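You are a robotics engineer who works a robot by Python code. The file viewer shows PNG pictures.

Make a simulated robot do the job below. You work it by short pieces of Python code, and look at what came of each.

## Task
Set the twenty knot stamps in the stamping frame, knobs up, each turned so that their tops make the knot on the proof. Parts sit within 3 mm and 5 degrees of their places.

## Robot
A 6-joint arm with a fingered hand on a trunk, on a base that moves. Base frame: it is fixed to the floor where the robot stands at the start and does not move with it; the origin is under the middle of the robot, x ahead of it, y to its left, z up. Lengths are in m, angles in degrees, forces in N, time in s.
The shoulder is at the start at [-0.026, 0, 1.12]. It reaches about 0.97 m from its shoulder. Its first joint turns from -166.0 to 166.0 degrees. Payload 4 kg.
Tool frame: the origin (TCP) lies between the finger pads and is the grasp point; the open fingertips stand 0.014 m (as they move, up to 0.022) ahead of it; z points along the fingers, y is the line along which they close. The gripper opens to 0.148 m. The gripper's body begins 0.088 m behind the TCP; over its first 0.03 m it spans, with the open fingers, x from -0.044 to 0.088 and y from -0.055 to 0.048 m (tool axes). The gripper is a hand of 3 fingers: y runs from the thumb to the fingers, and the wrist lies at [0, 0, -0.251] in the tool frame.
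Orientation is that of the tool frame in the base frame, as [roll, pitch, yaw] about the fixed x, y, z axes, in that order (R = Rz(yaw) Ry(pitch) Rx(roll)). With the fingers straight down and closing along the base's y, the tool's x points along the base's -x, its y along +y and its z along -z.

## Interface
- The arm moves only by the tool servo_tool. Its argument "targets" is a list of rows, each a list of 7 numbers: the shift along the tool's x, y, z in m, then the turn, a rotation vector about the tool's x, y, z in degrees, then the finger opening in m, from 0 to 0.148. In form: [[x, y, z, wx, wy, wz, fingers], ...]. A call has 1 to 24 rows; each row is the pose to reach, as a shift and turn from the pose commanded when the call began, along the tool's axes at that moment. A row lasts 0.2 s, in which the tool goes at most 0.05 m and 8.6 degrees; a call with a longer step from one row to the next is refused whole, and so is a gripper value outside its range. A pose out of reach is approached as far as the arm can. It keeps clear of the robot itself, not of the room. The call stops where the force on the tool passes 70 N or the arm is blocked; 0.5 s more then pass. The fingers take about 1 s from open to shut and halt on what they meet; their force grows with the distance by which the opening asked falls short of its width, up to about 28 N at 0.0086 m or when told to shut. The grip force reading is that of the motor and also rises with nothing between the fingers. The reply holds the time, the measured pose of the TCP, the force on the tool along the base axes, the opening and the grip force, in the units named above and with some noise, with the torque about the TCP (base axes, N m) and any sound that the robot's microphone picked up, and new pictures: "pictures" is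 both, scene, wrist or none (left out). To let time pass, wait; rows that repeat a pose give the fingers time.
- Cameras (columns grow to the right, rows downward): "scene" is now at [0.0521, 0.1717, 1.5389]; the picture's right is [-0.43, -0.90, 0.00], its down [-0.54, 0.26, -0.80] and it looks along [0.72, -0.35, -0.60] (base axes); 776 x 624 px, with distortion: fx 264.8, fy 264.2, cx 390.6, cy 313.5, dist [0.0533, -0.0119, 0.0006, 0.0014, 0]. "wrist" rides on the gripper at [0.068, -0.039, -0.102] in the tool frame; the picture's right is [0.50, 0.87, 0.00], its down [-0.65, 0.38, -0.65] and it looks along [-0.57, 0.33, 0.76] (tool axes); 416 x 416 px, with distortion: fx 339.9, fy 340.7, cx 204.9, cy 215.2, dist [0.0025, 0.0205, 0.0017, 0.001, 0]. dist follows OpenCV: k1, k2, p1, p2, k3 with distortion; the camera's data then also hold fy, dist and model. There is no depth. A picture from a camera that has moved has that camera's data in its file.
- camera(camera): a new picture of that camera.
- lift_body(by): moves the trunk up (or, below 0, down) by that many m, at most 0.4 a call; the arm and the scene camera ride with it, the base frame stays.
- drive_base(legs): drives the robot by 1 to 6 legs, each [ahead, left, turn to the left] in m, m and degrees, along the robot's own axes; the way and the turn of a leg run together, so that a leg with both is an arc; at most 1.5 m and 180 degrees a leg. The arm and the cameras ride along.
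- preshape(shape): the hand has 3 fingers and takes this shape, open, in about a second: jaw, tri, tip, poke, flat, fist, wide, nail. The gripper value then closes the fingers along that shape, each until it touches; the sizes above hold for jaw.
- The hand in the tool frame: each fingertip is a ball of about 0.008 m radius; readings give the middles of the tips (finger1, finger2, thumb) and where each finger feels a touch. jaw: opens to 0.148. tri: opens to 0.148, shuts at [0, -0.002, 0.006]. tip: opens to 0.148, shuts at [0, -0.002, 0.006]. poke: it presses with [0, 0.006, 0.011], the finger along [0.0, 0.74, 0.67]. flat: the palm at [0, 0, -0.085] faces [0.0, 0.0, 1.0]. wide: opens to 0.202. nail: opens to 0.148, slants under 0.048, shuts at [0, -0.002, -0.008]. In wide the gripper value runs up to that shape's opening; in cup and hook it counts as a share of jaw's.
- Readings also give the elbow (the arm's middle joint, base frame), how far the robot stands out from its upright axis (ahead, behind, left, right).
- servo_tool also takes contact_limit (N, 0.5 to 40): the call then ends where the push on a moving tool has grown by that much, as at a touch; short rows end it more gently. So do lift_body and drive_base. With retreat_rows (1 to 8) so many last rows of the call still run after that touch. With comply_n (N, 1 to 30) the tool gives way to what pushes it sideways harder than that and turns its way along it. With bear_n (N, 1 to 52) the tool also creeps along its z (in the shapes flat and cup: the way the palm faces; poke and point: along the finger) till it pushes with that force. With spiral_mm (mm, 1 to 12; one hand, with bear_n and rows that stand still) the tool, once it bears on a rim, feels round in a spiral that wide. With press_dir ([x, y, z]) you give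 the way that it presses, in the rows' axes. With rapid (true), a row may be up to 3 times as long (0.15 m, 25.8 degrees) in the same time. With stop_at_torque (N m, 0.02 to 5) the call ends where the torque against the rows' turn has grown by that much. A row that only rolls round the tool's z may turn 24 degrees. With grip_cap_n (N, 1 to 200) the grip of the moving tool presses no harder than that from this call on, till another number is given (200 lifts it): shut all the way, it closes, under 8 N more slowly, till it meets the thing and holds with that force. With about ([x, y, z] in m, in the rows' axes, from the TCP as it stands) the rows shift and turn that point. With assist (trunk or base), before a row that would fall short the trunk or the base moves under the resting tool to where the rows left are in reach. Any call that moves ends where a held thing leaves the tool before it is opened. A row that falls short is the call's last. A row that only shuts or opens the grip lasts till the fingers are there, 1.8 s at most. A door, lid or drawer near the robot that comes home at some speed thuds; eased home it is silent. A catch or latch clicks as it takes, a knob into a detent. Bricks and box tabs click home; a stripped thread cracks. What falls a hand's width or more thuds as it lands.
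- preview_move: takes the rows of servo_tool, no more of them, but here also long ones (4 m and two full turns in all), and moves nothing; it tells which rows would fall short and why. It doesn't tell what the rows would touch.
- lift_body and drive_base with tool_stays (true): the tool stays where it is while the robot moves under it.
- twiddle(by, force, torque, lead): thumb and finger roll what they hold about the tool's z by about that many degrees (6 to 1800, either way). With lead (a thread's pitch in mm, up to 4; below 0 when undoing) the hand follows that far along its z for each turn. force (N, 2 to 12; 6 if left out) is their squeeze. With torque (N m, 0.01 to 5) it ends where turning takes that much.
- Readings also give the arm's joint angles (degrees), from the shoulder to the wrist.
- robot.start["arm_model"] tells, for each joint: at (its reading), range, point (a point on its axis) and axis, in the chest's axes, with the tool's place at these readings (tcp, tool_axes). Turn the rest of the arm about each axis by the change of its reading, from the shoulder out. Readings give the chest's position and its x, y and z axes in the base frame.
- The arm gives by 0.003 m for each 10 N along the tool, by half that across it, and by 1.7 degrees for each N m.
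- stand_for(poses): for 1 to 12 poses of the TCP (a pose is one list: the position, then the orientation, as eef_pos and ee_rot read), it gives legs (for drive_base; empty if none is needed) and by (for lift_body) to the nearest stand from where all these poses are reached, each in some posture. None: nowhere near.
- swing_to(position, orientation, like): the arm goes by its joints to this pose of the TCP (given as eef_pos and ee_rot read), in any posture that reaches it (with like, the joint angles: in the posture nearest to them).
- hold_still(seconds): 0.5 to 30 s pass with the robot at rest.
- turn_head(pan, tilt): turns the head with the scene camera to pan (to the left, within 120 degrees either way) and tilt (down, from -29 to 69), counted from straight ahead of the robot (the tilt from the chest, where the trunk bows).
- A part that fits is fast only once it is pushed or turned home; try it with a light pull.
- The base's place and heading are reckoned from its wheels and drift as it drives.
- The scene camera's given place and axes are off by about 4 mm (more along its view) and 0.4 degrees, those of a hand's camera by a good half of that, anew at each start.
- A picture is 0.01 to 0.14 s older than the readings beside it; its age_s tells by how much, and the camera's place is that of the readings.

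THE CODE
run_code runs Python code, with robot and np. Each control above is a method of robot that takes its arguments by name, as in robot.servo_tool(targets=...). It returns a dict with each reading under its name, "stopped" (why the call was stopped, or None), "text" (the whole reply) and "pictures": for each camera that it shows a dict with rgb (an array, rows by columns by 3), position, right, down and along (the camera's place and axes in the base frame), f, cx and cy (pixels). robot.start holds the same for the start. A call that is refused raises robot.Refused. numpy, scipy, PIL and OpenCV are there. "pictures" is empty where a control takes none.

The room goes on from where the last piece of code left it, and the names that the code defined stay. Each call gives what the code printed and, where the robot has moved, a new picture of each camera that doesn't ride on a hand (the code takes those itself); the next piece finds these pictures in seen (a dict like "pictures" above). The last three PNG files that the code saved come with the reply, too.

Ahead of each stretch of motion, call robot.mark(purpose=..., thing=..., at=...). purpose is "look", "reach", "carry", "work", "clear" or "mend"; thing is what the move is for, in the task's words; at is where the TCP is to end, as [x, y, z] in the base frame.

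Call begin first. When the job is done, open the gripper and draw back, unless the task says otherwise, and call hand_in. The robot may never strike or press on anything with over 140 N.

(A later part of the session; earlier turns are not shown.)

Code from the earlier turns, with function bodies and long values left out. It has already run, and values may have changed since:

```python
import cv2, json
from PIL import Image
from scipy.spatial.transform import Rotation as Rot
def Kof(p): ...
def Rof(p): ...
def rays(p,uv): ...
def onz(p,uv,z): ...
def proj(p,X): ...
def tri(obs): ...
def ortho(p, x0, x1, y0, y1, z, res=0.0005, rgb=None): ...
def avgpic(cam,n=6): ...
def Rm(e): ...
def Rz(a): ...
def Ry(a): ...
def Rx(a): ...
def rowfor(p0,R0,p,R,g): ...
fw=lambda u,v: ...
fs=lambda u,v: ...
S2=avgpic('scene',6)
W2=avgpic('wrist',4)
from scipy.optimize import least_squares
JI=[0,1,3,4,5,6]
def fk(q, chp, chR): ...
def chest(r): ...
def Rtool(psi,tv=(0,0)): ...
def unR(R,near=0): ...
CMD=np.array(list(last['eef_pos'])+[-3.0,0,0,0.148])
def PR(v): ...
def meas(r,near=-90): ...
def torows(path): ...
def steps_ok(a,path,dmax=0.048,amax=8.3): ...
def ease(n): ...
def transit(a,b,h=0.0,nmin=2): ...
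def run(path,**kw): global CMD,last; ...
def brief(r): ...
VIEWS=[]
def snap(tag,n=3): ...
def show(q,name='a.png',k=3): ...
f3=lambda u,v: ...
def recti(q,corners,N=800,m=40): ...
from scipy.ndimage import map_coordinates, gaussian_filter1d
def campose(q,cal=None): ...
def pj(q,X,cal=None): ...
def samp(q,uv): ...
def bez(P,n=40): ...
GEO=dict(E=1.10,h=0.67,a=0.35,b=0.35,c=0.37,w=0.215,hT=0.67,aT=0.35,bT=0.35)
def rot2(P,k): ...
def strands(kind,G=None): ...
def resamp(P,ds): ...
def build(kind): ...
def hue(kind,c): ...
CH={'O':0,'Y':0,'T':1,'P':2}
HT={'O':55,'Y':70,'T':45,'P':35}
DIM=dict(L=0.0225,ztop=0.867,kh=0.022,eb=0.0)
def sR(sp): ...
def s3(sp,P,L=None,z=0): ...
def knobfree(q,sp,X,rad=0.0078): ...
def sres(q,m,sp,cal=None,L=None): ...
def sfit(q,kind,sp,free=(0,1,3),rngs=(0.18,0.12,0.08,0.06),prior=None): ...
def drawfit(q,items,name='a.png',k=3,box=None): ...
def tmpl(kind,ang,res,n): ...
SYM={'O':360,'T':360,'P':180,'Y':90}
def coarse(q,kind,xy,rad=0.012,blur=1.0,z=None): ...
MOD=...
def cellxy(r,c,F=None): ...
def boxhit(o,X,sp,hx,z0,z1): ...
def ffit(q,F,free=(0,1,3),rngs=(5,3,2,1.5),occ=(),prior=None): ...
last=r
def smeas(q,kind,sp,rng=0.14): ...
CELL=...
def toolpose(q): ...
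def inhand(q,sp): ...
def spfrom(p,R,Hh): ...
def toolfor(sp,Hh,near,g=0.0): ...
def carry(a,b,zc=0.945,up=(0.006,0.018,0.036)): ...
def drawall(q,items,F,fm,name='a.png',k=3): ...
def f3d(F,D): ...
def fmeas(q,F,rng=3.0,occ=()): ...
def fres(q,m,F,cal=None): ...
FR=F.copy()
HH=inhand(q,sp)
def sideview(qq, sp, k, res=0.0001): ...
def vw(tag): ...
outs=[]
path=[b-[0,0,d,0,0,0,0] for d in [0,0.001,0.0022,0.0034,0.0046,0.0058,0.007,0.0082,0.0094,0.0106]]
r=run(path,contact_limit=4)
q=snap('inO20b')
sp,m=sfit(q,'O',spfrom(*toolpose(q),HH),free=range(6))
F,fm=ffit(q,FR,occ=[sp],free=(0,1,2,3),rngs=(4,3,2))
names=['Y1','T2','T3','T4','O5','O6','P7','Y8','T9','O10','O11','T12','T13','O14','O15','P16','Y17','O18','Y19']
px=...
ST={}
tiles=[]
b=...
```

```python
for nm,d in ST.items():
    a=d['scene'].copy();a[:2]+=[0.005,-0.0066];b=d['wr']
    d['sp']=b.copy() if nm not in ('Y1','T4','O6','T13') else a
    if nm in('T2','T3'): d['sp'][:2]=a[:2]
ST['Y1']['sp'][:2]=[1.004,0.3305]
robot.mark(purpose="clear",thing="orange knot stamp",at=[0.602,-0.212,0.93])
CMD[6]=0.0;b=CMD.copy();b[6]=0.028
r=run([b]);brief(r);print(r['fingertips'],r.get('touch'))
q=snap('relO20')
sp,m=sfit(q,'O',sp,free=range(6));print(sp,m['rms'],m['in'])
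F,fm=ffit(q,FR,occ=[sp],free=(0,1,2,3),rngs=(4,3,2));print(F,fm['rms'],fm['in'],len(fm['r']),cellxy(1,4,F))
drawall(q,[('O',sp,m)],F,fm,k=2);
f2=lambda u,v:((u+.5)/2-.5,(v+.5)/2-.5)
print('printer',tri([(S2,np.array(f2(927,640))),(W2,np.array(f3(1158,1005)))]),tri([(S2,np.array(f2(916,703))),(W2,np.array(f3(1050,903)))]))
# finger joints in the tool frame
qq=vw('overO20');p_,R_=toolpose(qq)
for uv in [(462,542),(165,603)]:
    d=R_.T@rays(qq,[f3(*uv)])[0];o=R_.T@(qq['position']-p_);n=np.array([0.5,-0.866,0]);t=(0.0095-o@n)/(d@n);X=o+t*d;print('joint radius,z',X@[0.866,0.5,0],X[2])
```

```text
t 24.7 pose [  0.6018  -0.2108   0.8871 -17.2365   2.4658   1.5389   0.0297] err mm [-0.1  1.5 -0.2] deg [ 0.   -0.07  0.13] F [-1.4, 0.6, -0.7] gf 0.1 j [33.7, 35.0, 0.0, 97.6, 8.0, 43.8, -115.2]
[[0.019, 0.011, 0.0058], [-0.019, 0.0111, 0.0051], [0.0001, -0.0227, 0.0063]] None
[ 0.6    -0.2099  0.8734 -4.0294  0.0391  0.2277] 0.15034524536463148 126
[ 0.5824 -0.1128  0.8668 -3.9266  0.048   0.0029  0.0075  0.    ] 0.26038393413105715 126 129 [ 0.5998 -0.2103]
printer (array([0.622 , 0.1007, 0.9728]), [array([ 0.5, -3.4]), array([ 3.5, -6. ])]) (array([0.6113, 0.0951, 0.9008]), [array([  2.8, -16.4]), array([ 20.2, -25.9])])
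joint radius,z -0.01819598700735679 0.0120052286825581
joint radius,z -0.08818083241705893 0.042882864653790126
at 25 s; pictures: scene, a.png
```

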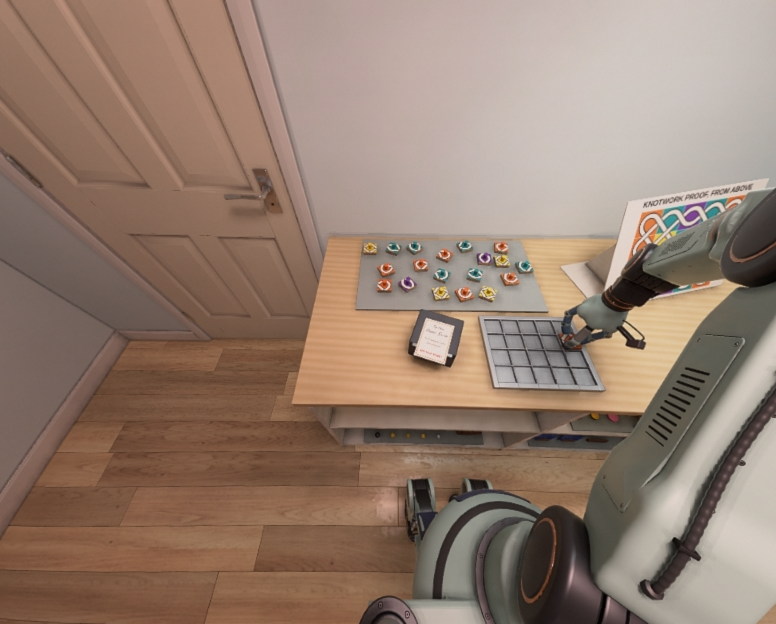

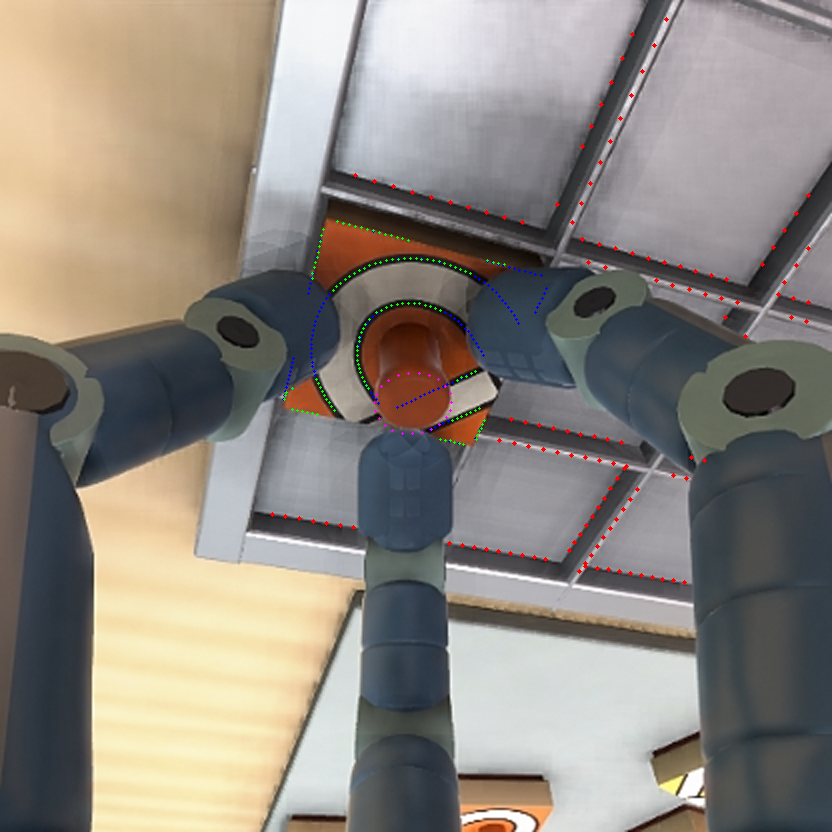

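```python
X,e=tri([(S2,np.array(f2(927,640))),(W2,np.array(f3(1050,903)))]);print(X,e)
PRN=onz(S2,[f2(841,620),f2(927,640),f2(912,715),f2(818,690)],X[2]);print(PRN)
print('foot',onz(W2,[f3(1003,780),f3(1225,680)],0.856),onz(S2,[f2(815,707),f2(903,735)],0.856))
for uv in [(462,542),(165,603)]:
    d=R_.T@rays(qq,[f3(*uv)])[0];o=R_.T@(qq['position']-p_);t=(0.0095-o[0])/d[0];X=o+t*d;print('thumb joint radius,z',-X[1],X[2])
for uv in [(810,487),(1040,610)]:
    d=R_.T@rays(qq,[f3(*uv)])[0];n=np.array([0.5,-0.866,0]);t=(0.0095-o@n)/(d@n);X=o+t*d;print('f1 joint radius,z',X@[0.866,0.5,0],X[2])
print('proof corners',onz(S2,[f2(1200,620),f2(1121,533)],0.856))
def ik(v,q0=None):
    chp,chR=chest(last);p,R=PR(v);q=np.array(last['joint angles'] if q0 is None else q0,float)
    def f(x):
        qq=q.copy();qq[JI]=x;pp,RR=fk(qq,chp,chR);return np.r_[(pp-p)*1000,Rot.from_matrix(RR@R.T).as_rotvec(degrees=True)*3]
    o=least_squares(f,q[JI]);q[JI]=o.x;return q,np.abs(o.fun).max()
SH=chest(last)[0]+chest(last)[1]@[0.03,0,0];print('shoulder',SH)
def leanfor(xy,reach=0.708,z=0.889):
    d=np.array(xy[:2])-SH[:2];D=np.linalg.norm(d);d/=D
    for t in np.arange(0,50,0.5):
        if np.hypot(D-0.251*np.sin(np.radians(t)),z+0.251*np.cos(np.radians(t))-SH[2])<reach: break
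    return t,np.array([d[1],-d[0]])*t
for nm,d in ST.items():
    t,tv=leanfor(d['sp']);q_,e=ik(np.r_[d['sp'][:2],0.889,-60,tv,0],[0,60,0,40,0,60,-30]);print(nm,d['sp'][:4],t,q_.round(0),round(e,2))
```

```text
[0.6471 0.0848 0.9215] [array([ 0.1, -0.5]), array([ 0.5, -0.9])]
[[0.6843 0.1958 0.9215]
 [0.6455 0.0853 0.9215]
 [0.5377 0.1265 0.9215]
 [0.5774 0.2373 0.9215]]
foot [[0.6431 0.0778 0.856 ]
 [0.5455 0.1207 0.856 ]] [[0.5864 0.2369 0.856 ]
 [0.5402 0.1248 0.856 ]]
thumb joint radius,z 0.022921950904277476 -0.017417387419612365
thumb joint radius,z 0.04455220837321578 -0.04095514969260425
f1 joint radius,z 0.028817346965530892 -0.01175013795334158
f1 joint radius,z 0.04319798565258462 -0.04075771461389107
proof corners [[ 0.7037 -0.3453  0.856 ]
 [ 0.8876 -0.3064  0.856 ]]
shoulder [0.1805 0.0935 1.1195]
Y1 [ 1.004   0.3305  0.8745 84.    ] 37.0 [-19.  67.   0.  37.  -4.  31. -12.] 0.0
T2 [  1.0024   0.246    0.8745 -25.761 ] 31.0 [-14.  66.   0.  37.  -3.  38. -19.] 0.0
T3 [  1.0019   0.1712   0.8745 -52.3657] 28.0 [ -8.  65.   0.  37.  -2.  42. -24.] 0.0
T4 [ 0.9969 -0.0083  0.8745 15.    ] 27.5 [  4.  65.   0.  37.   1.  43. -37.] 0.0
O5 [  0.9837  -0.1354   0.8745 168.9282] 30.5 [ 13.  66.   0.  36.   2.  40. -47.] 0.0
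O6 [ 0.9564  0.0689  0.8745 48.    ] 16.0 [ -1.  64.   0.  37.  -0.  56. -32.] 0.0
P7 [  0.9304  -0.0631   0.8745 175.134 ] 13.5 [  9.  64.   0.  37.   1.  59. -42.] 0.0
Y8 [ 0.9162 -0.118   0.8745 85.7458] 13.5 [ 13.  63.   0.  37.   2.  58. -47.] 0.0
T9 [  0.8843  -0.1836   0.8745 -87.5036] 11.5 [ 19.  63.   0.  37.   3.  60. -52.] 0.0
O10 [  0.8986   0.2792   0.8745 -67.5973] 8.0 [-18.  63.   0.  37.  -3.  64. -15.] 0.0
O11 [  0.9141   0.1599   0.8745 179.9971] 7.0 [ -8.  63.   0.  38.  -1.  65. -24.] 0.0
T12 [ 0.863   0.0941  0.8745 56.1121] 0.0 [ -3.  56.   0.  51.  -0.  65. -30.] 0.0
T13 [  0.8596  -0.0127   0.8745 -24.    ] 0.0 [  6.  57.   0.  49.   1.  66. -39.] 0.0
O14 [  0.8344  -0.1204   0.8745 -84.1139] 0.0 [ 15.  58.   0.  48.   2.  67. -49.] 0.0
O15 [ 0.829   0.2858  0.8745 85.9302] 0.0 [-20.  55.   0.  54.  -3.  64. -12.] 0.0
P16 [ 0.8324  0.2135  0.8745 35.4132] 0.0 [-14.  52.   0.  59.  -2.  61. -18.] 0.0
Y17 [0.7861 0.1112 0.8745 5.2708] 0.0 [ -5.  43.   0.  78.  -1.  51. -28.] 0.0
O18 [  0.7799   0.0385   0.8745 -75.2023] 0.0 [  2.  42.   0.  80.   0.  50. -36.] 0.0
Y19 [ 0.7782 -0.0349  0.8745 59.45  ] 0.0 [  9.  44.   0.  77.   2.  52. -43.] 0.0
at 25 s; pictures: none, as the robot has not moved
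```

```python
FILLED={}
def cellsp(cell,z=0.8738):
    return np.r_[cellxy(*cell),z,FR[3]+CELL[cell][1],0,0]
o20=cellsp((1,4));o20[:2]+=sp[:2]-cellxy(1,4,F);FILLED[(1,4)]=o20
PRNP=PRN[:,:2].astype(np.float32)
def dprn(xy): return -cv2.pointPolygonTest(PRNP,(float(xy[0]),float(xy[1])),True)
def arcpath(a,b,zc,up,down,g_end=None):
    """rise, travel on an arch, come down; smooth corners"""
    a=np.array(a,float);b=np.array(b,float)
    over=min(dprn(a[:2]+(b[:2]-a[:2])*u) for u in np.linspace(0,1,30))
    if over<0.06: zc=max(zc,0.972)
    pre=[a+[0,0,u,0,0,0,0] for u in up];a2=pre[-1].copy();b2=b.copy();b2[2]+=down[0]
    for n in range(3,60):
        mid=[];us=ease(n)
        for i,u in enumerate(us):
            v=a2+(b2-a2)*u
            v[2]=max(min(zc,a2[2]+0.017*(i+1),b2[2]+0.014*(n-1-i)),min(a2[2],b2[2]));mid.append(v)
        mid[-1][2]=b2[2]
        if steps_ok(a2,mid): break
    return pre+mid+[b+[0,0,d,0,0,0,0] for d in down[1:]]
def shifted(q,x,c):
    o,R=campose(q);Rr=Rot.from_rotvec(np.radians(x[3:6])).as_matrix()
    q2={k:q[k] for k in ('rgb','f','fy','cx','cy','dist','r','tag')};q2['_f']=q.setdefault('_f',q['rgb'].astype(np.float32))
    q2['position']=c+Rr@(o-c)+x[:3]*1e-3;q2['_R']=Rr@R;q2['filled']=q.get('filled',{});return q2
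def inview(q,sp):
    o,R=campose(q);c=(sp[:3]-o)@R
    if c[2]<0.05: return False
    uv=pj(q,sp[:3][None])[0];return -30<uv[0]<446 and -30<uv[1]<446
def localise(q,occ=(),x0=None,skip=()):
    """correct the camera's pose against the frame and the stamps set in it"""
    q['filled']={k:v.copy() for k,v in FILLED.items()};c=np.array(q['r']['eef_pos']);x=np.zeros(6) if x0 is None else np.array(x0,float)
    for rng,srng in [(7,0.2),(5,0.14),(3,0.1),(2,0.07),(1.5,0.05)]:
        q2=shifted(q,x,c);fm=fmeas(q2,FR,rng,occ);sm=[]
        for cell,sp in FILLED.items():
            if cell not in skip and inview(q2,sp):
                m=smeas(q2,CELL[cell][0],sp,srng)
                if m is not None and len(m['P'])>=10: sm.append((cell,sp,m))
        def f(x,raw=False):
            q3=shifted(q,x,c);r=[fres(q3,fm,FR)] if fm is not None else [np.zeros(0)]
            r+=[sres(q3,m,sp)*WS*min(1,(40/len(m['P']))**.5) for _,sp,m in sm]
            if raw: return r
            return np.concatenate(r+[x/[8,8,8,.35,.35,.8]])
        x=least_squares(f,x,loss='soft_l1' if rng>2.5 else 'cauchy',f_scale=0.4).x
    r=f(x,True);q2=shifted(q,x,c)
    info=dict(x=x,nf=len(r[0]),inf=int((np.abs(r[0])<0.7).sum()),ns=[(c_,len(m['P']),round(float(np.median(np.abs(sres(q2,m,sp)))),2)) for c_,sp,m in sm],fm=fm,sm=sm)
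    return q2,info
WS=0.35
GOPEN=0.030
def wrap(a,p=360): return (a+p/2)%p-p/2
def reach(nm,cell,psi=None,lean=None):
    global JOB
    sp=ST[nm]['sp'];kind=nm[0];th=wrap(FR[3]+CELL[cell][1]-sp[3],SYM[kind])
    t,tv=leanfor(sp)
    if lean is not None: d=sp[:2]-SH[:2];d/=np.linalg.norm(d);t=lean;tv=np.array([d[1],-d[0]])*t
    if psi is None: psi=float(np.clip(np.clip(CMD[3],-190-th,0-th),-190,0))
    JOB=dict(nm=nm,cell=cell,kind=kind,t=t,tv=tv,psi=psi)
    grip=grippose(sp);hov=grip.copy();hov[:3]+=HOV(t,tv);hov[6]=GOPEN
    a=CMD.copy();path=arcpath(a,hov,0.935,(0.008,0.024),(0.008,0))
    for v in path[:2]: v[6]=a[6]
    robot.mark(purpose="reach",thing=NAME[kind]+" knot stamp",at=[float(x) for x in grip[:3]])
    r=run(path);brief(r)
    return look(nm)
NAME=dict(O='orange',T='teal',Y='yellow',P='purple')
def HOV(t,tv): return np.array([0,0,0.028])
def grippose(sp):
    t=JOB['t'];R=Rtool(JOB['psi'],JOB['tv'])
    c=np.array([sp[0],sp[1],sp[2]+0.0097+0.006*np.sin(np.radians(t))])
    return np.r_[c-R@[0,0,0.0055],JOB['psi'],JOB['tv'],GOPEN]
def look(nm):
    kind=nm[0];q=snap('hover'+nm);old=ST[nm]['sp']
    a,s1,s2=coarse(q,kind,old[:2],rad=0.012)
    sp,m=sfit(q,kind,a,free=(0,1,3));sp4,m4=sfit(q,kind,sp,free=(0,1,2,3),rngs=(0.08,0.06))
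    if m4 is None: print('not found');show(q);return None
    ok=m4['in']>=50 and m4['rms']<0.4 and abs(sp4[2]-DIM['ztop'])<0.004 and abs(wrap(sp4[3]-old[3],SYM[kind]))<12
    print(nm,'seen',sp4[:4],'moved mm',((sp4-old)[:3]*1e3).round(1),round(wrap(sp4[3]-old[3],SYM[kind]),1),'score',round(s1),round(s2),'rms',round(m4['rms'],2),m4['in'],'OK' if ok else 'CHECK')
    JOB['img0']=drawfit(q,[(kind,sp4,m4)],None,2);JOB['sp']=sp4;JOB['ok']=ok;JOB['q']=q
    return ok
q2,info=localise(q,skip=[(1,4)]);print({k:info[k] for k in('x','nf','inf','ns')})
CMD[:2]=meas(last)[:2]
ok=reach('Y19',(1,3));Image.fromarray(JOB['img0']).save('a.png')
```

```text
{'x': array([ 0.7085, -0.6607,  0.8066, -0.0507,  0.229 ,  0.0106]), 'nf': 127, 'inf': 126, 'ns': []}
t 27.0 pose [  0.7784  -0.0366   0.9168 -26.6997  -0.3124   0.2691   0.0302] err mm [ 0.2 -1.7 -0.9] deg [-0.09 -0.31  0.27] F [0.5, 0.4, 0.7] gf 0.0 j [9.3, 41.5, 0.0, 75.8, 1.2, 55.1, -76.2]
Y19 seen [ 0.777  -0.0362  0.8744 59.9617] moved mm [-1.2 -1.3 -0.1] 0.5 score 781 517 rms 0.23 103 OK
at 27 s; pictures: scene, a.png
```

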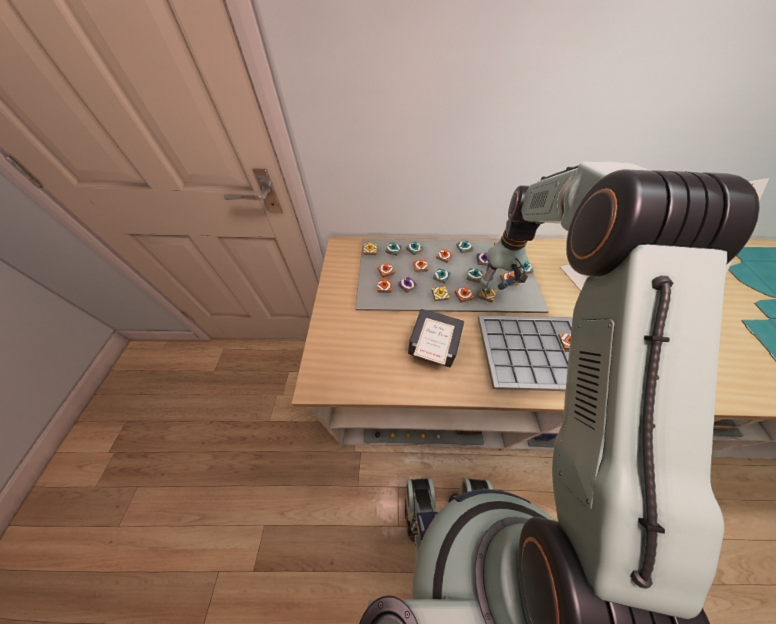

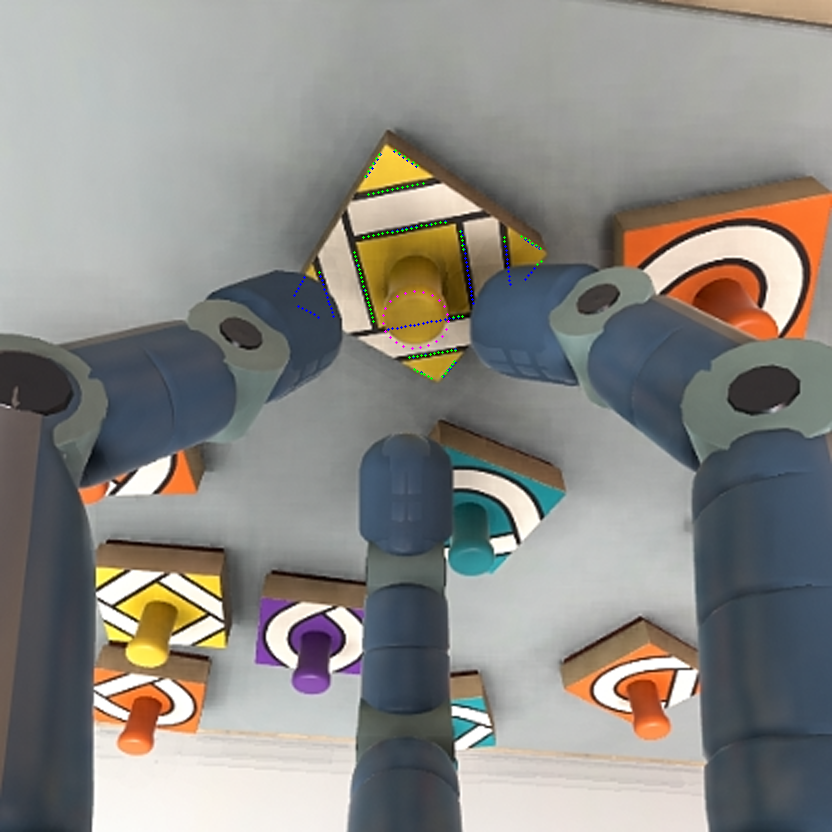

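```python
import re,time
rng_=np.random.default_rng(0)
def sync(n=8,verbose=True):
    """find the commanded pose from previews (nothing moves)"""
    global CMD
    tips=np.array(last['fingertips']);obs=[];p0,R0=PR(CMD)
    back=SH[:2]-CMD[:2];back=np.r_[back/np.linalg.norm(back)*(0.03 if np.linalg.norm(back)>0.55 else -0.06),0.03]
    for i in range(n):
        d=R0.T@(back+rng_.uniform(-1,1,3)*[0.025,0.025,0.025]);w=np.array([0,0,rng_.uniform(-20,20)])
        t=robot.preview_move(targets=[[float(x) for x in d]+[float(x) for x in w]+[float(CMD[6])]])['text']
        P=np.array(json.loads(re.search(r'base frame\): (\[\[.*?\]\])',t).group(1)))
        obs.append((d+tips@Rot.from_rotvec(np.radians(w)).as_matrix().T,P))
    A=np.vstack([o[0] for o in obs]);B=np.vstack([o[1] for o in obs])
    def f(x):
        p,R=PR(CMD+np.r_[x*[1e-3,1e-3,1e-3,1,1,1],0]);return np.r_[((A@R.T+p-B)*1e3/0.3).ravel(),x[3:]/0.15]
    x=least_squares(f,np.zeros(6)).x
    if verbose: print('sync',x.round(2))
    CMD=CMD+np.r_[x*[1e-3,1e-3,1e-3,1,1,1],0]
t0=time.time();sync();print(time.time()-t0);sync(); brief(last)
def grip():
    sp=JOB['sp'];g=grippose(sp);a=CMD.copy()
    path=[]
    for uz,ux in [(0.3,0.7),(0.68,1),(0.92,1),(1,1)]:
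        v=a+(g-a)*ux;v[2]=a[2]+(g[2]-a[2])*uz;v[6]=GOPEN;path.append(v)
    c=g.copy();c[6]=0;path+=[c,c,c]
    robot.mark(purpose="reach",thing=NAME[JOB['kind']]+" knot stamp",at=[float(x) for x in g[:3]])
    r=run(path,grip_cap_n=12);brief(r);print('  tips',r['fingertips'],r.get('touch'))
    q=snap('grip'+JOB['nm']);s2,m=heldfit(q,sp);JOB['held']=s2;JOB['m']=m;JOB['HH']=inhand(q,s2);JOB['img1']=drawfit(q,[(JOB['kind'],s2,m)],None,2)
    print('  held',s2,m and (round(m['rms'],2),m['in']),'in hand',JOB['HH'][0])
    return r['gripper_force']>5 and 0.004<r['grip_width']<0.013 and m is not None
def heldfit(q,sp0):
    k=JOB['kind'];pr=np.array([.004,.004,.003,8,8,8])
    sp,m=sfit(q,k,sp0,free=(0,1,3),rngs=(0.2,0.14),prior=pr)
    return sfit(q,k,sp,free=range(6),rngs=(0.14,0.1,0.07,0.05),prior=pr)
ok=grip();print(ok);Image.fromarray(JOB['img1']).save('a.png')
```

```text
sync [-0.18 -0.39 -0.72  0.02 -0.04  0.11]
0.9701433181762695
sync [ 0.03 -0.05 -0.08  0.13 -0.06 -0.01]
t 27.0 pose [  0.7784  -0.0366   0.9168 -26.6997  -0.3124   0.2691   0.0302] err mm [ 0.4 -1.3 -0.1] deg [-0.24 -0.21  0.17] F [0.5, 0.4, 0.7] gf 0.0 j [9.3, 41.5, 0.0, 75.8, 1.2, 55.1, -76.2]
t 29.8 pose [  0.7768  -0.0373   0.8904 -26.6997  -0.3124   0.2691   0.01  ] err mm [-0.2 -1.1  0.8] deg [-0.09 -0.31  0.27] F [0.9, 0.5, 0.1] gf 11.8 j [9.4, 43.5, 0.0, 76.7, 1.3, 52.1, -76.3]
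  tips [[0.0098, 0.0045, 0.0055], [-0.0094, 0.0062, 0.005], [-0.0005, -0.0116, 0.0053]] [[0.0041, 0.0018, 0.005], [-0.0058, 0.0033, 0.005], [-0.0007, -0.0057, 0.0055]]
  held [ 0.7769 -0.0395  0.8798 62.5612 -0.0572 -0.8409] (np.float64(0.08), 24) in hand [-0.0011 -0.0019  0.0106]
True
at 30 s; pictures: scene, a.png
```

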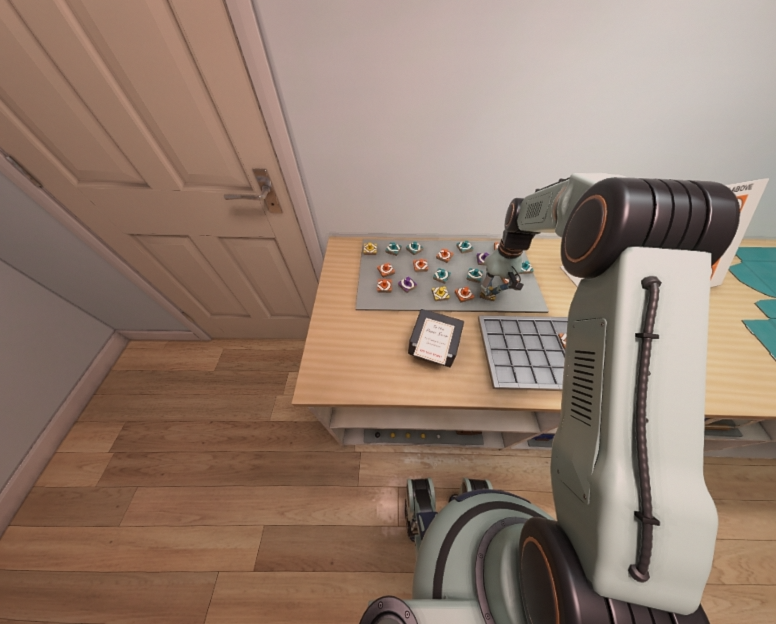

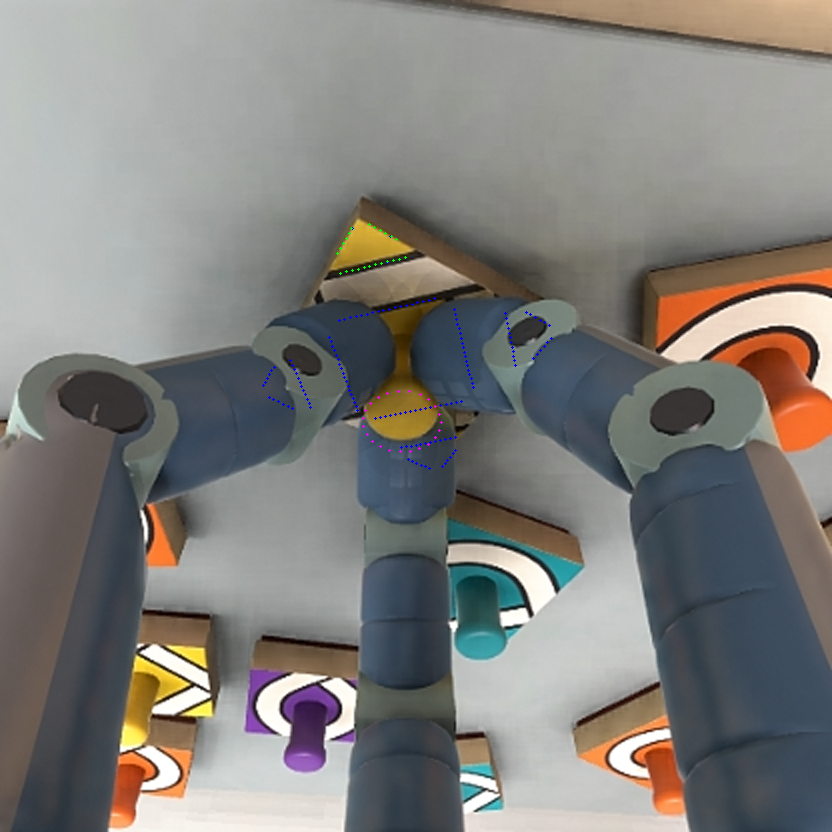

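```python
DIM.update(kr=0.0068,kz=0.0178)
def s3(sp,P,L=None,z=0):
    P=np.asarray(P);L=L or DIM['L']
    return np.concatenate([P*L,(np.zeros(P.shape[:-1])+z)[...,None]],-1)@sR(sp).T+np.array(sp[:3])
def extra(kind):
    M=MOD[kind];e=np.arange(-0.9,0.91,0.05);EP=[];EN=[]
    for k in range(4):
        P=rot2(np.c_[np.ones_like(e),e],k);N=rot2(np.c_[np.ones_like(e),0*e],k)
        ok=(M['tree'].query(P-0.08*N)[0]<0.15)&(M['tree'].query(P)[0]<0.15);EP.append(P[ok]);EN.append(N[ok])
    M['WP']=np.vstack(EP);M['WN']=np.vstack(EN)
for k in 'OTYP': extra(k)
def smeas(q,kind,sp,rng=0.14,knob=False):
    M=MOD[kind];out=[];o,_=campose(q);oc=(o-sp[:3])@sR(sp)/DIM['L']
    ds=0.01;pad=0.12;t=np.arange(-rng-pad,rng+pad+1e-6,ds);k=int(round(pad/ds))
    def prof(P,N,z=0): return samp(q,pj(q,s3(sp,P[:,None]+N[:,None]*t[None,:,None],z=z)))
    def sub(g,j):
        a,b,c=g[j-1:j+2];d=a-2*b+c
        return t[j]+ds*np.clip(0.5*(a-c)/d,-1,1) if abs(d)>1e-9 else t[j]
    P,N=M['P'],M['N'];ok0=knobfree(q,sp,s3(sp,P));C=prof(P,N)
    V=gaussian_filter1d(C[...,CH[kind]],2,axis=1);Hh=hue(kind,C)/(C.max(-1)+15)*215;Wt=C.min(-1);Sat=np.ptp(C,axis=-1)/(C.max(-1)+1)
    for i in np.where(ok0&np.isfinite(V).all(1))[0]:
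        j=k+np.argmin(V[i,k:-k])
        if j<=k or j>=len(t)-k-1: continue
        if V[i,j]>0.75*min(V[i,j-k],V[i,j+k]) or Hh[i,j-k]<HT[kind]*0.6 or Wt[i,j+k]<62 or Hh[i,j+k]>HT[kind]*0.8 or Sat[i,j+k]>0.33 or C[i,j+k,2]>C[i,j+k,0]*1.25: continue
        lv=V[i,j]+0.45*(min(V[i,j-k],V[i,j+k])-V[i,j]);out.append((P[i],N[i],dipc(V[i],j,k,t),0,0))
    P,N=M['EP'],M['EN'];ok0=knobfree(q,sp,s3(sp,P));C=prof(P,N);Hh=hue(kind,C);Hn=Hh/(C.max(-1)+15)*215
    D=-gaussian_filter1d(Hh,2.5,axis=1,order=1)
    for i in np.where(ok0&np.isfinite(Hh).all(1))[0]:
        j=k+np.argmax(D[i,k:-k])
        if j<=k or j>=len(t)-k-1: continue
        if Hn[i,j-6]<HT[kind] or Hh[i,j+8]>0.55*Hh[i,j-6] or isfinger(C[i,j+8]): continue
        out.append((P[i],N[i],sub(D[i],j),1,0))
    P,N=M['WP'],M['WN'];ok0=(N@oc[:2])>1.6;C=prof(P,N);V=C[...,2];D=-gaussian_filter1d(V,2.5,axis=1,order=1)
    for i in np.where(ok0&np.isfinite(V).all(1))[0]:
        j=k+np.argmax(D[i,k:-k])
        if j<=k or j>=len(t)-k-1: continue
        a,b=C[i,j-5],C[i,j+7]
        if a.min()<80 or np.ptp(a)>0.3*a.max() or b[2]>0.7*a[2] or b[0]-b[2]<12: continue
        out.append((P[i],N[i],sub(D[i],j),2,0))
    if knob:
        a0=np.arctan2(-oc[1],-oc[0]);a=a0+np.radians(np.arange(-100,101,8));N=np.c_[np.cos(a),np.sin(a)];P=N*DIM['kr']/DIM['L']
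        C=prof(P,N,DIM['kz']);Hh=hue(kind,C);Hn=Hh/(C.max(-1)+15)*215;D=-gaussian_filter1d(Hh,2.5,axis=1,order=1)
        for i in np.where(np.isfinite(Hh).all(1))[0]:
            j=k+np.argmax(D[i,k:-k])
            if j<=k or j>=len(t)-k-1: continue
            if Hn[i,j-6]<HT[kind]*0.8 or Hh[i,j+7]>0.6*Hh[i,j-6]: continue
            out.append((P[i],N[i],sub(D[i],j),3,DIM['kz']))
    if not out: return None
    P,N,tt,ty,Z=[np.array([o[i] for o in out]) for i in range(5)]
    X=P+N*tt[:,None];uv=pj(q,s3(sp,X,z=Z));Tn=np.c_[-N[:,1],N[:,0]]
    tg=pj(q,s3(sp,X+0.01*Tn,z=Z))-uv;n=np.c_[-tg[:,1],tg[:,0]];n/=np.linalg.norm(n,axis=1)[:,None]
    n*=np.sign(((pj(q,s3(sp,X+0.01*N,z=Z))-uv)*n).sum(1))[:,None]
    return dict(P=P,uv=uv,n=n,ty=ty,X=X,N=N,Z=Z)
def isfinger(c): return c[2]>c[0]*1.25 and c[2]<130
def dipc(V,j,k,t):
    # middle between the two flanks of a dark line
    g=np.gradient(V);a=j-k+np.argmin(g[j-k:j+1]);b=j+np.argmax(g[j:j+k+1])
    def s_(i):
        if i<1 or i>len(g)-2: return t[i]
        d=g[i-1]-2*g[i]+g[i+1];return t[i]+0.01*(np.clip(0.5*(g[i-1]-g[i+1])/d,-1,1) if abs(d)>1e-9 else 0)
    return (s_(a)+s_(b))/2
EB=np.zeros(4);EW=np.array([1,.7,.7,.6])
def sres(q,m,sp,cal=None,L=None):
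    return (((m['uv']-pj(q,s3(sp,m['P'],L,m['Z']),cal))*m['n']).sum(1)-EB[m['ty']])*EW[m['ty']]
# check on views where the stamp is well seen
for tag,kind,s0 in [('hoverO20b','O',[0.7613,-0.098,0.8745,-28.5,0,0]),('hoverO20d','O',[0.7605,-0.0985,0.8745,-28.5,0,0]),('relO20','O',[0.6,-0.21,0.8734,-4,0,0]),('hoverY19','Y',JOB['sp']),('hoverY19','T',None),('hoverY19','P',None),('hoverY19','O',None),('inO20b','O',[0.6,-0.2112,0.8743,-4,2.2,0]),('lowO20','O',[0.6002,-0.2115,0.8843,-3.8,0.9,0]),('gripY19','O',[0.7785,0.037,0.8745,-75,0,0])]:
    v=vw(tag)
    if s0 is None: s0=coarse(v,kind,ST[{'T':'T13','P':'P7','O':'O6'}[kind]]['sp'][:2])[0]
    a,m=sfit(v,kind,np.array(s0,float),free=range(6));mk=smeas(v,kind,a,0.1,True);r_=sres(v,mk,a)/EW[mk['ty']]
    print(tag,kind,a,round(m['rms'],2),[(int((mk['ty']==i).sum()),round(float(np.median(r_[mk['ty']==i])),2)) for i in range(4) if (mk['ty']==i).any()])
    kk=mk['ty']==3
    if kk.sum()>12:
        oc=(campose(v)[0]-a[:3])@sR(a);u=-oc[:2]/np.linalg.norm(oc[:2]);Nn=mk['N'][kk];rr=((mk['X'][kk]-mk['P'][kk])*Nn).sum(1)*DIM['L']*1e3
        print('    knob dr, along, across mm',np.linalg.lstsq(np.c_[np.ones(kk.sum()),Nn@u,Nn@[-u[1],u[0]]],rr,rcond=None)[0].round(2))
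```

```text
hoverO20b O [  0.7605  -0.0982   0.8747 -28.5605  -0.2421  -0.0403] 0.07 [(133, -0.02), (72, -0.02), (26, -0.08)]
    knob dr, along, across mm [ 0.39 -0.56  0.27]
hoverO20d O [  0.7601  -0.0984   0.874  -28.6142  -0.1799  -0.1566] 0.08 [(115, -0.04), (55, -0.08), (26, -0.03)]
    knob dr, along, across mm [-0.01  0.02 -0.01]
relO20 O [ 0.5999 -0.2099  0.8735 -4.0643 -0.0189  0.2291] 0.11 [(84, -0.04), (45, -0.07), (26, -0.08)]
    knob dr, along, across mm [-0.08  0.1   0.03]
hoverY19 Y [ 0.7771 -0.0362  0.8741 59.7108 -0.7724 -0.536 ] 0.26 [(82, -0.08), (32, 0.29), (17, 0.3), (25, 0.16)]
    knob dr, along, across mm [ 0.47 -0.52 -0.79]
hoverY19 T [  0.8571  -0.0147   0.8752 -23.8483  -0.8488  -0.6914] 0.09 [(61, 0.02), (31, 0.09), (23, 0.28)]
    knob dr, along, across mm [0.55 0.05 0.52]
hoverY19 P [  0.9277  -0.0642   0.8761 171.8679   0.2511  -0.2473] 0.14 [(104, -0.03), (41, -0.19), (12, 0.38), (26, -0.02)]
    knob dr, along, across mm [-0.27  0.57 -0.02]
hoverY19 O [ 0.9526  0.066   0.8766 53.4098  0.1696 -0.3179] 0.18 [(110, -0.07), (55, 0.14), (11, 0.17), (26, 0.34)]
    knob dr, along, across mm [-0.12  1.28  0.09]
inO20b O [ 0.6002 -0.2112  0.8741 -3.9206  2.5927 -0.3838] 0.08 [(41, -0.03), (46, -0.01), (26, 0.19)]
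    knob dr, along, across mm [-0.11  0.29 -0.07]
lowO20 O [ 0.6003 -0.2115  0.8841 -3.6792  1.3492 -0.2003] 0.1 [(40, -0.05), (47, -0.02), (26, 0.1)]
    knob dr, along, across mm [-0.1   0.22 -0.07]
gripY19 O [  0.7776   0.0361   0.8751 -75.166   -0.009   -0.0011] 0.06 [(45, 0.02), (19, 0.05), (10, 0.03)]
at 30 s; pictures: none, as the robot has not moved
```

```python
DIM['kz']=0.018
v=vw('hoverY19');a,m=sfit(v,'Y',np.array([0.7771,-0.0362,0.8741,59.7,0,0]),free=(0,1,2,3));print(a,m['rms'])
off=((m['X']-m['P'])*m['N']).sum(1)*DIM['L']*1e3
for k in range(4):
    Pk=rot2(m['P'],-k);qd=(Pk>0).all(1)
    print(k,[ (nm_,int(s_.sum()),round(float(np.median(off[s_])),2)) for nm_,s_ in [('in',qd&(m['ty']==0)&(Pk.sum(1)<1.1)),('out',qd&(m['ty']==0)&(Pk.sum(1)>1.1)),('edge+x',(m['ty']==1)&(Pk[:,0]>0.99)),('wedge',(m['ty']==2)&(Pk[:,0]>0.99))] if s_.any()])
def circum(P):
    P=np.array(P)[:,:2];A=2*(P[1:]-P[0]);b=(P[1:]**2).sum(1)-(P[0]**2).sum();return np.linalg.solve(A,b)
for tag,kind,s0 in [('gripO20b','O',[0.7606,-0.0982,0.8746,-28,0,0]),('lowO20','O',[0.6002,-0.2115,0.8843,-3.8,0.9,0]),('inO20','O',[0.6005,-0.2118,0.8788,-4.8,1,.5]),('inO20b','O',[0.6,-0.2112,0.8743,-4,2.2,0])]:
    v=vw(tag);a,m=sfit(v,kind,np.array(s0,float),free=range(6));Hh=inhand(v,a);tp=np.array(v['r']['fingertips']);ax=Hh[1][:,2];c=Hh[0]+ax*(tp[:,2].mean()-Hh[0][2])/ax[2]
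    print(tag,c,circum(tp),Hh[0][2])
drawfit(vw('hoverY19'),[('Y',)+sfit(vw('hoverY19'),'Y',np.array([0.7771,-0.0362,0.8741,59.7,0,0]),free=(0,1,2,3))],k=9,box=(145,58,280,200));
```

```text
[ 0.777  -0.0362  0.8744 59.8476  0.      0.    ] 0.2381037558647749
0 [('in', 10, -0.15), ('out', 7, 0.06), ('edge+x', 7, -0.1)]
1 [('in', 18, -0.09), ('out', 12, -0.01), ('edge+x', 12, 0.23), ('wedge', 11, 0.2)]
2 [('in', 18, -0.05), ('out', 2, 0.01), ('edge+x', 6, 0.25), ('wedge', 1, -0.35)]
3 [('in', 3, 0.02), ('out', 12, -0.04), ('edge+x', 6, 0.04)]
gripO20b [0.001  0.0003 0.0053] [ 0.002  -0.0002] 0.013792497677229565
lowO20 [ 0.0017 -0.0002  0.0054] [ 0.0014 -0.0002] 0.012990439083780425
inO20 [ 0.0013 -0.0003  0.0054] [ 0.0014 -0.0002] 0.013953691873327553
inO20b [0.0017 0.     0.0051] [ 0.0012 -0.0004] 0.013323275899023984
at 30 s; pictures: a.png
```

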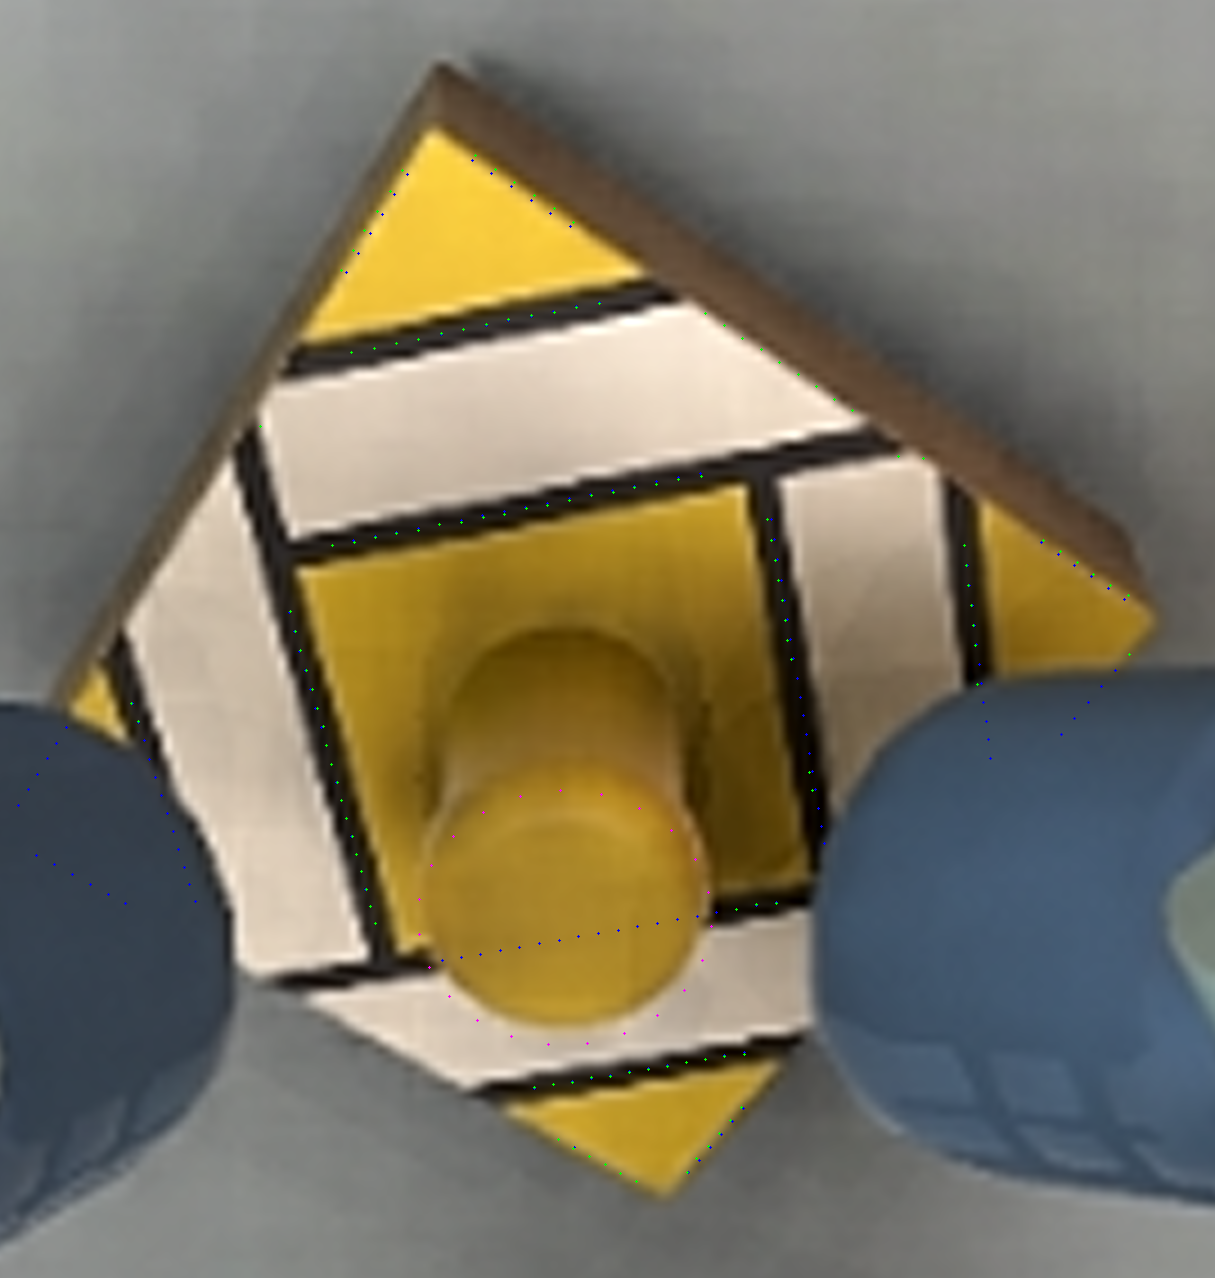

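```python
def strands(kind,G=None):
    G=G or GEO;E=G['E'];Es=1.094
    st=np.linspace([Es,0],[0,Es],40)
    def half(h,a,b): return bez([(E,0),(E-a,a),(b,h),(0,h)])
    hT=half(G['hT'],G['aT'],G['bT']); arc=np.vstack([hT,(hT*[-1,1])[::-1][1:]])
    if kind=='Y': return [rot2(st,k) for k in range(4)]
    if kind=='P': return [arc,rot2(arc,2)]
    if kind=='T': return [st,rot2(st,3),rot2(arc,1)]
    h=G['h'];c=G['c'];hf=half(h,G['a'],G['b'])
    A=rot2(hf,1); B=bez([(-h,0),(-h,-c),(-c,-h),(0,-h)]); C=(hf*[1,-1])[::-1]
    return [st,np.vstack([A,B[1:],C[1:]])]
GEO['w']=0.2145
MOD={k:build(k) for k in 'OTYP'}
for k in 'OTYP': extra(k)
def heldfit(q,sp0,zh=None,zs=0.0007,kind=None,rs=5.):
    """q in robot coordinates; zh: height of the tips' middle over the stamp's top"""
    k=kind or JOB['kind'];sp=np.array(sp0,float);p,R=toolpose(q);tp=np.array(q['r']['fingertips'])@R.T+p;sc=np.array([1e-3,1e-3,1e-3,1,1,1]);s0=sp.copy()
    def geo(v):
        T=(tp-v[:3])@sR(v);return circum(T),T[:,2].mean()
    if zh is None: zh=geo(sp)[1]
    for rng in (0.22,0.16,0.11,0.08,0.06):
        m=smeas(q,k,sp,rng,True)
        if m is None or len(m['P'])<12: return sp,None
        def f(x):
            v=sp+x*sc;c,z=geo(v);r=sres(q,m,v)
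            r=np.sign(r)*np.sqrt(0.16*np.log1p(r*r/0.16)) if rng<0.15 else np.sign(r)*np.sqrt(0.32*(np.sqrt(1+r*r/0.16)-1))
            return np.r_[r/0.35,c/0.0005,(z-zh)/zs,(v-s0)[3:]/rs]
        sp=sp+least_squares(f,np.zeros(6)).x*sc
    r=sres(q,m,sp);m['r']=r;m['rms']=np.sqrt(np.mean(np.minimum(r*r,1)));m['in']=int((np.abs(r)<0.7).sum());m['geo']=geo(sp)
    return sp,m
def afterGrip(q):
    sp=JOB['sp'].copy();s2,m=heldfit(q,sp);JOB['HH']=inhand(q,s2);JOB['img1']=drawfit(q,[(JOB['kind'],s2,m)],None,2);JOB['held']=s2
    if m is None: return False
    JOB['zh']=m['geo'][1]
    print('  held',s2,round(m['rms'],2),m['in'],'in hand',JOB['HH'][0],'geo',m['geo']);return m['in']>30 and m['rms']<0.45
afterGrip(vw('gripY19'))
ZHOV=0.8905
def over():
    cell=JOB['cell'];k=JOB['kind'];cur=spfrom(*PR(CMD),JOB['HH'])
    tgt=cellsp(cell,ZHOV);th=wrap(tgt[3]-cur[3],SYM[k])
    if JOB.get('th') is not None: th=JOB['th']+wrap(th-JOB['th'],SYM[k])
    tgt[3]=cur[3]+th;JOB['yaw']=tgt[3]
    goal=toolfor(tgt,JOB['HH'],CMD[3]+th);goal[:2]+=BIAS(goal)
    up=(0.005,0.017,0.034) if CMD[2]<0.897 else (0.012,)
    path=arcpath(CMD,goal,0.945,up,(0.026,0.009,0))
    robot.mark(purpose="carry",thing=NAME[k]+" knot stamp",at=[float(goal[0]),float(goal[1]),float(goal[2]-0.017)])
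    r=run(path);brief(r)
    return gauge('over')
def BIAS(goal): return np.zeros(2)
def gauge(tag,zs=0.0007):
    k=JOB['kind'];cell=JOB['cell'];q=snap(tag+JOB['nm'])
    sp,m=heldfit(q,spfrom(*toolpose(q),JOB['HH']),JOB['zh'],zs)
    if m is None: print('held stamp not found');show(q,k=2);return False
    JOB['HH']=inhand(q,sp)
    q2,info=localise(q,occ=[sp]);x=info['x'];c=np.array(q['r']['eef_pos']);Rr=Rot.from_rotvec(np.radians(x[3:])).as_matrix()
    tp,tR=toolpose(q);true=(c+x[:3]*1e-3,Rr@tR);s2=spfrom(*true,JOB['HH'])
    bot=s2[:3]+sR(s2)@[0,0,-0.011];tg=cellsp(cell);JOB.update(true=true,s2=s2,q=q,q2=q2,info=info,x=x)
    dy=wrap(s2[3]-tg[3],SYM[k]);JOB['off']=np.r_[(bot-tg[:3])[:2]*1e3,dy]
    print('  %s: foot off mm'%tag,JOB['off'][:2].round(1),'yaw',round(dy,1),'tilt',s2[4:].round(1),'top z',round(s2[2],4),'| rms',round(m['rms'],2),m['in'],'zh',round(m['geo'][1],4),'| loc',x.round(2),info['inf'],'/',info['nf'],info['ns'])
    JOB['img2']=drawall(q2,[(k,s2,None)]+[(CELL[c_][0],sp_,m_) for c_,sp_,m_ in info['sm']],FR,info['fm'],None,2)
    return m['in']>30 and m['rms']<0.45 and abs(dy)<12 and (info['inf']+sum(n for _,n,_ in info['ns']))>40
ok=over();print(ok);Image.fromarray(np.hstack([JOB['img1'],JOB['img2']])).save('a.png')
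```

```text
held [ 0.7785 -0.0389  0.8758 64.5402  2.4878 -0.2414] 0.18 67 in hand [-0.0022 -0.0006  0.0146] geo (array([0.0007, 0.002 ]), np.float64(0.009270028406557324))
t 32.7 pose [ 0.6005 -0.1627  0.9058 -5.4209 -3.062  -0.5134  0.0099] err mm [-1.  -1.4  0.8] deg [-0.24 -0.27  0.04] F [-0.2, 0.2, -0.2] gf 11.8 j [27.4, 27.6, 0.0, 107.8, 2.2, 35.6, -116.4]
  over: foot off mm [ 1.4 -0.4] yaw -1.1 tilt [-1.3 -1.7] top z 0.892 | rms 0.23 70 zh 0.0104 | loc [ 1.15  0.85  1.77 -0.15  0.18  0.06] 164 / 164 [((1, 4), 191, 0.16)]
True
at 33 s; pictures: scene, a.png
```

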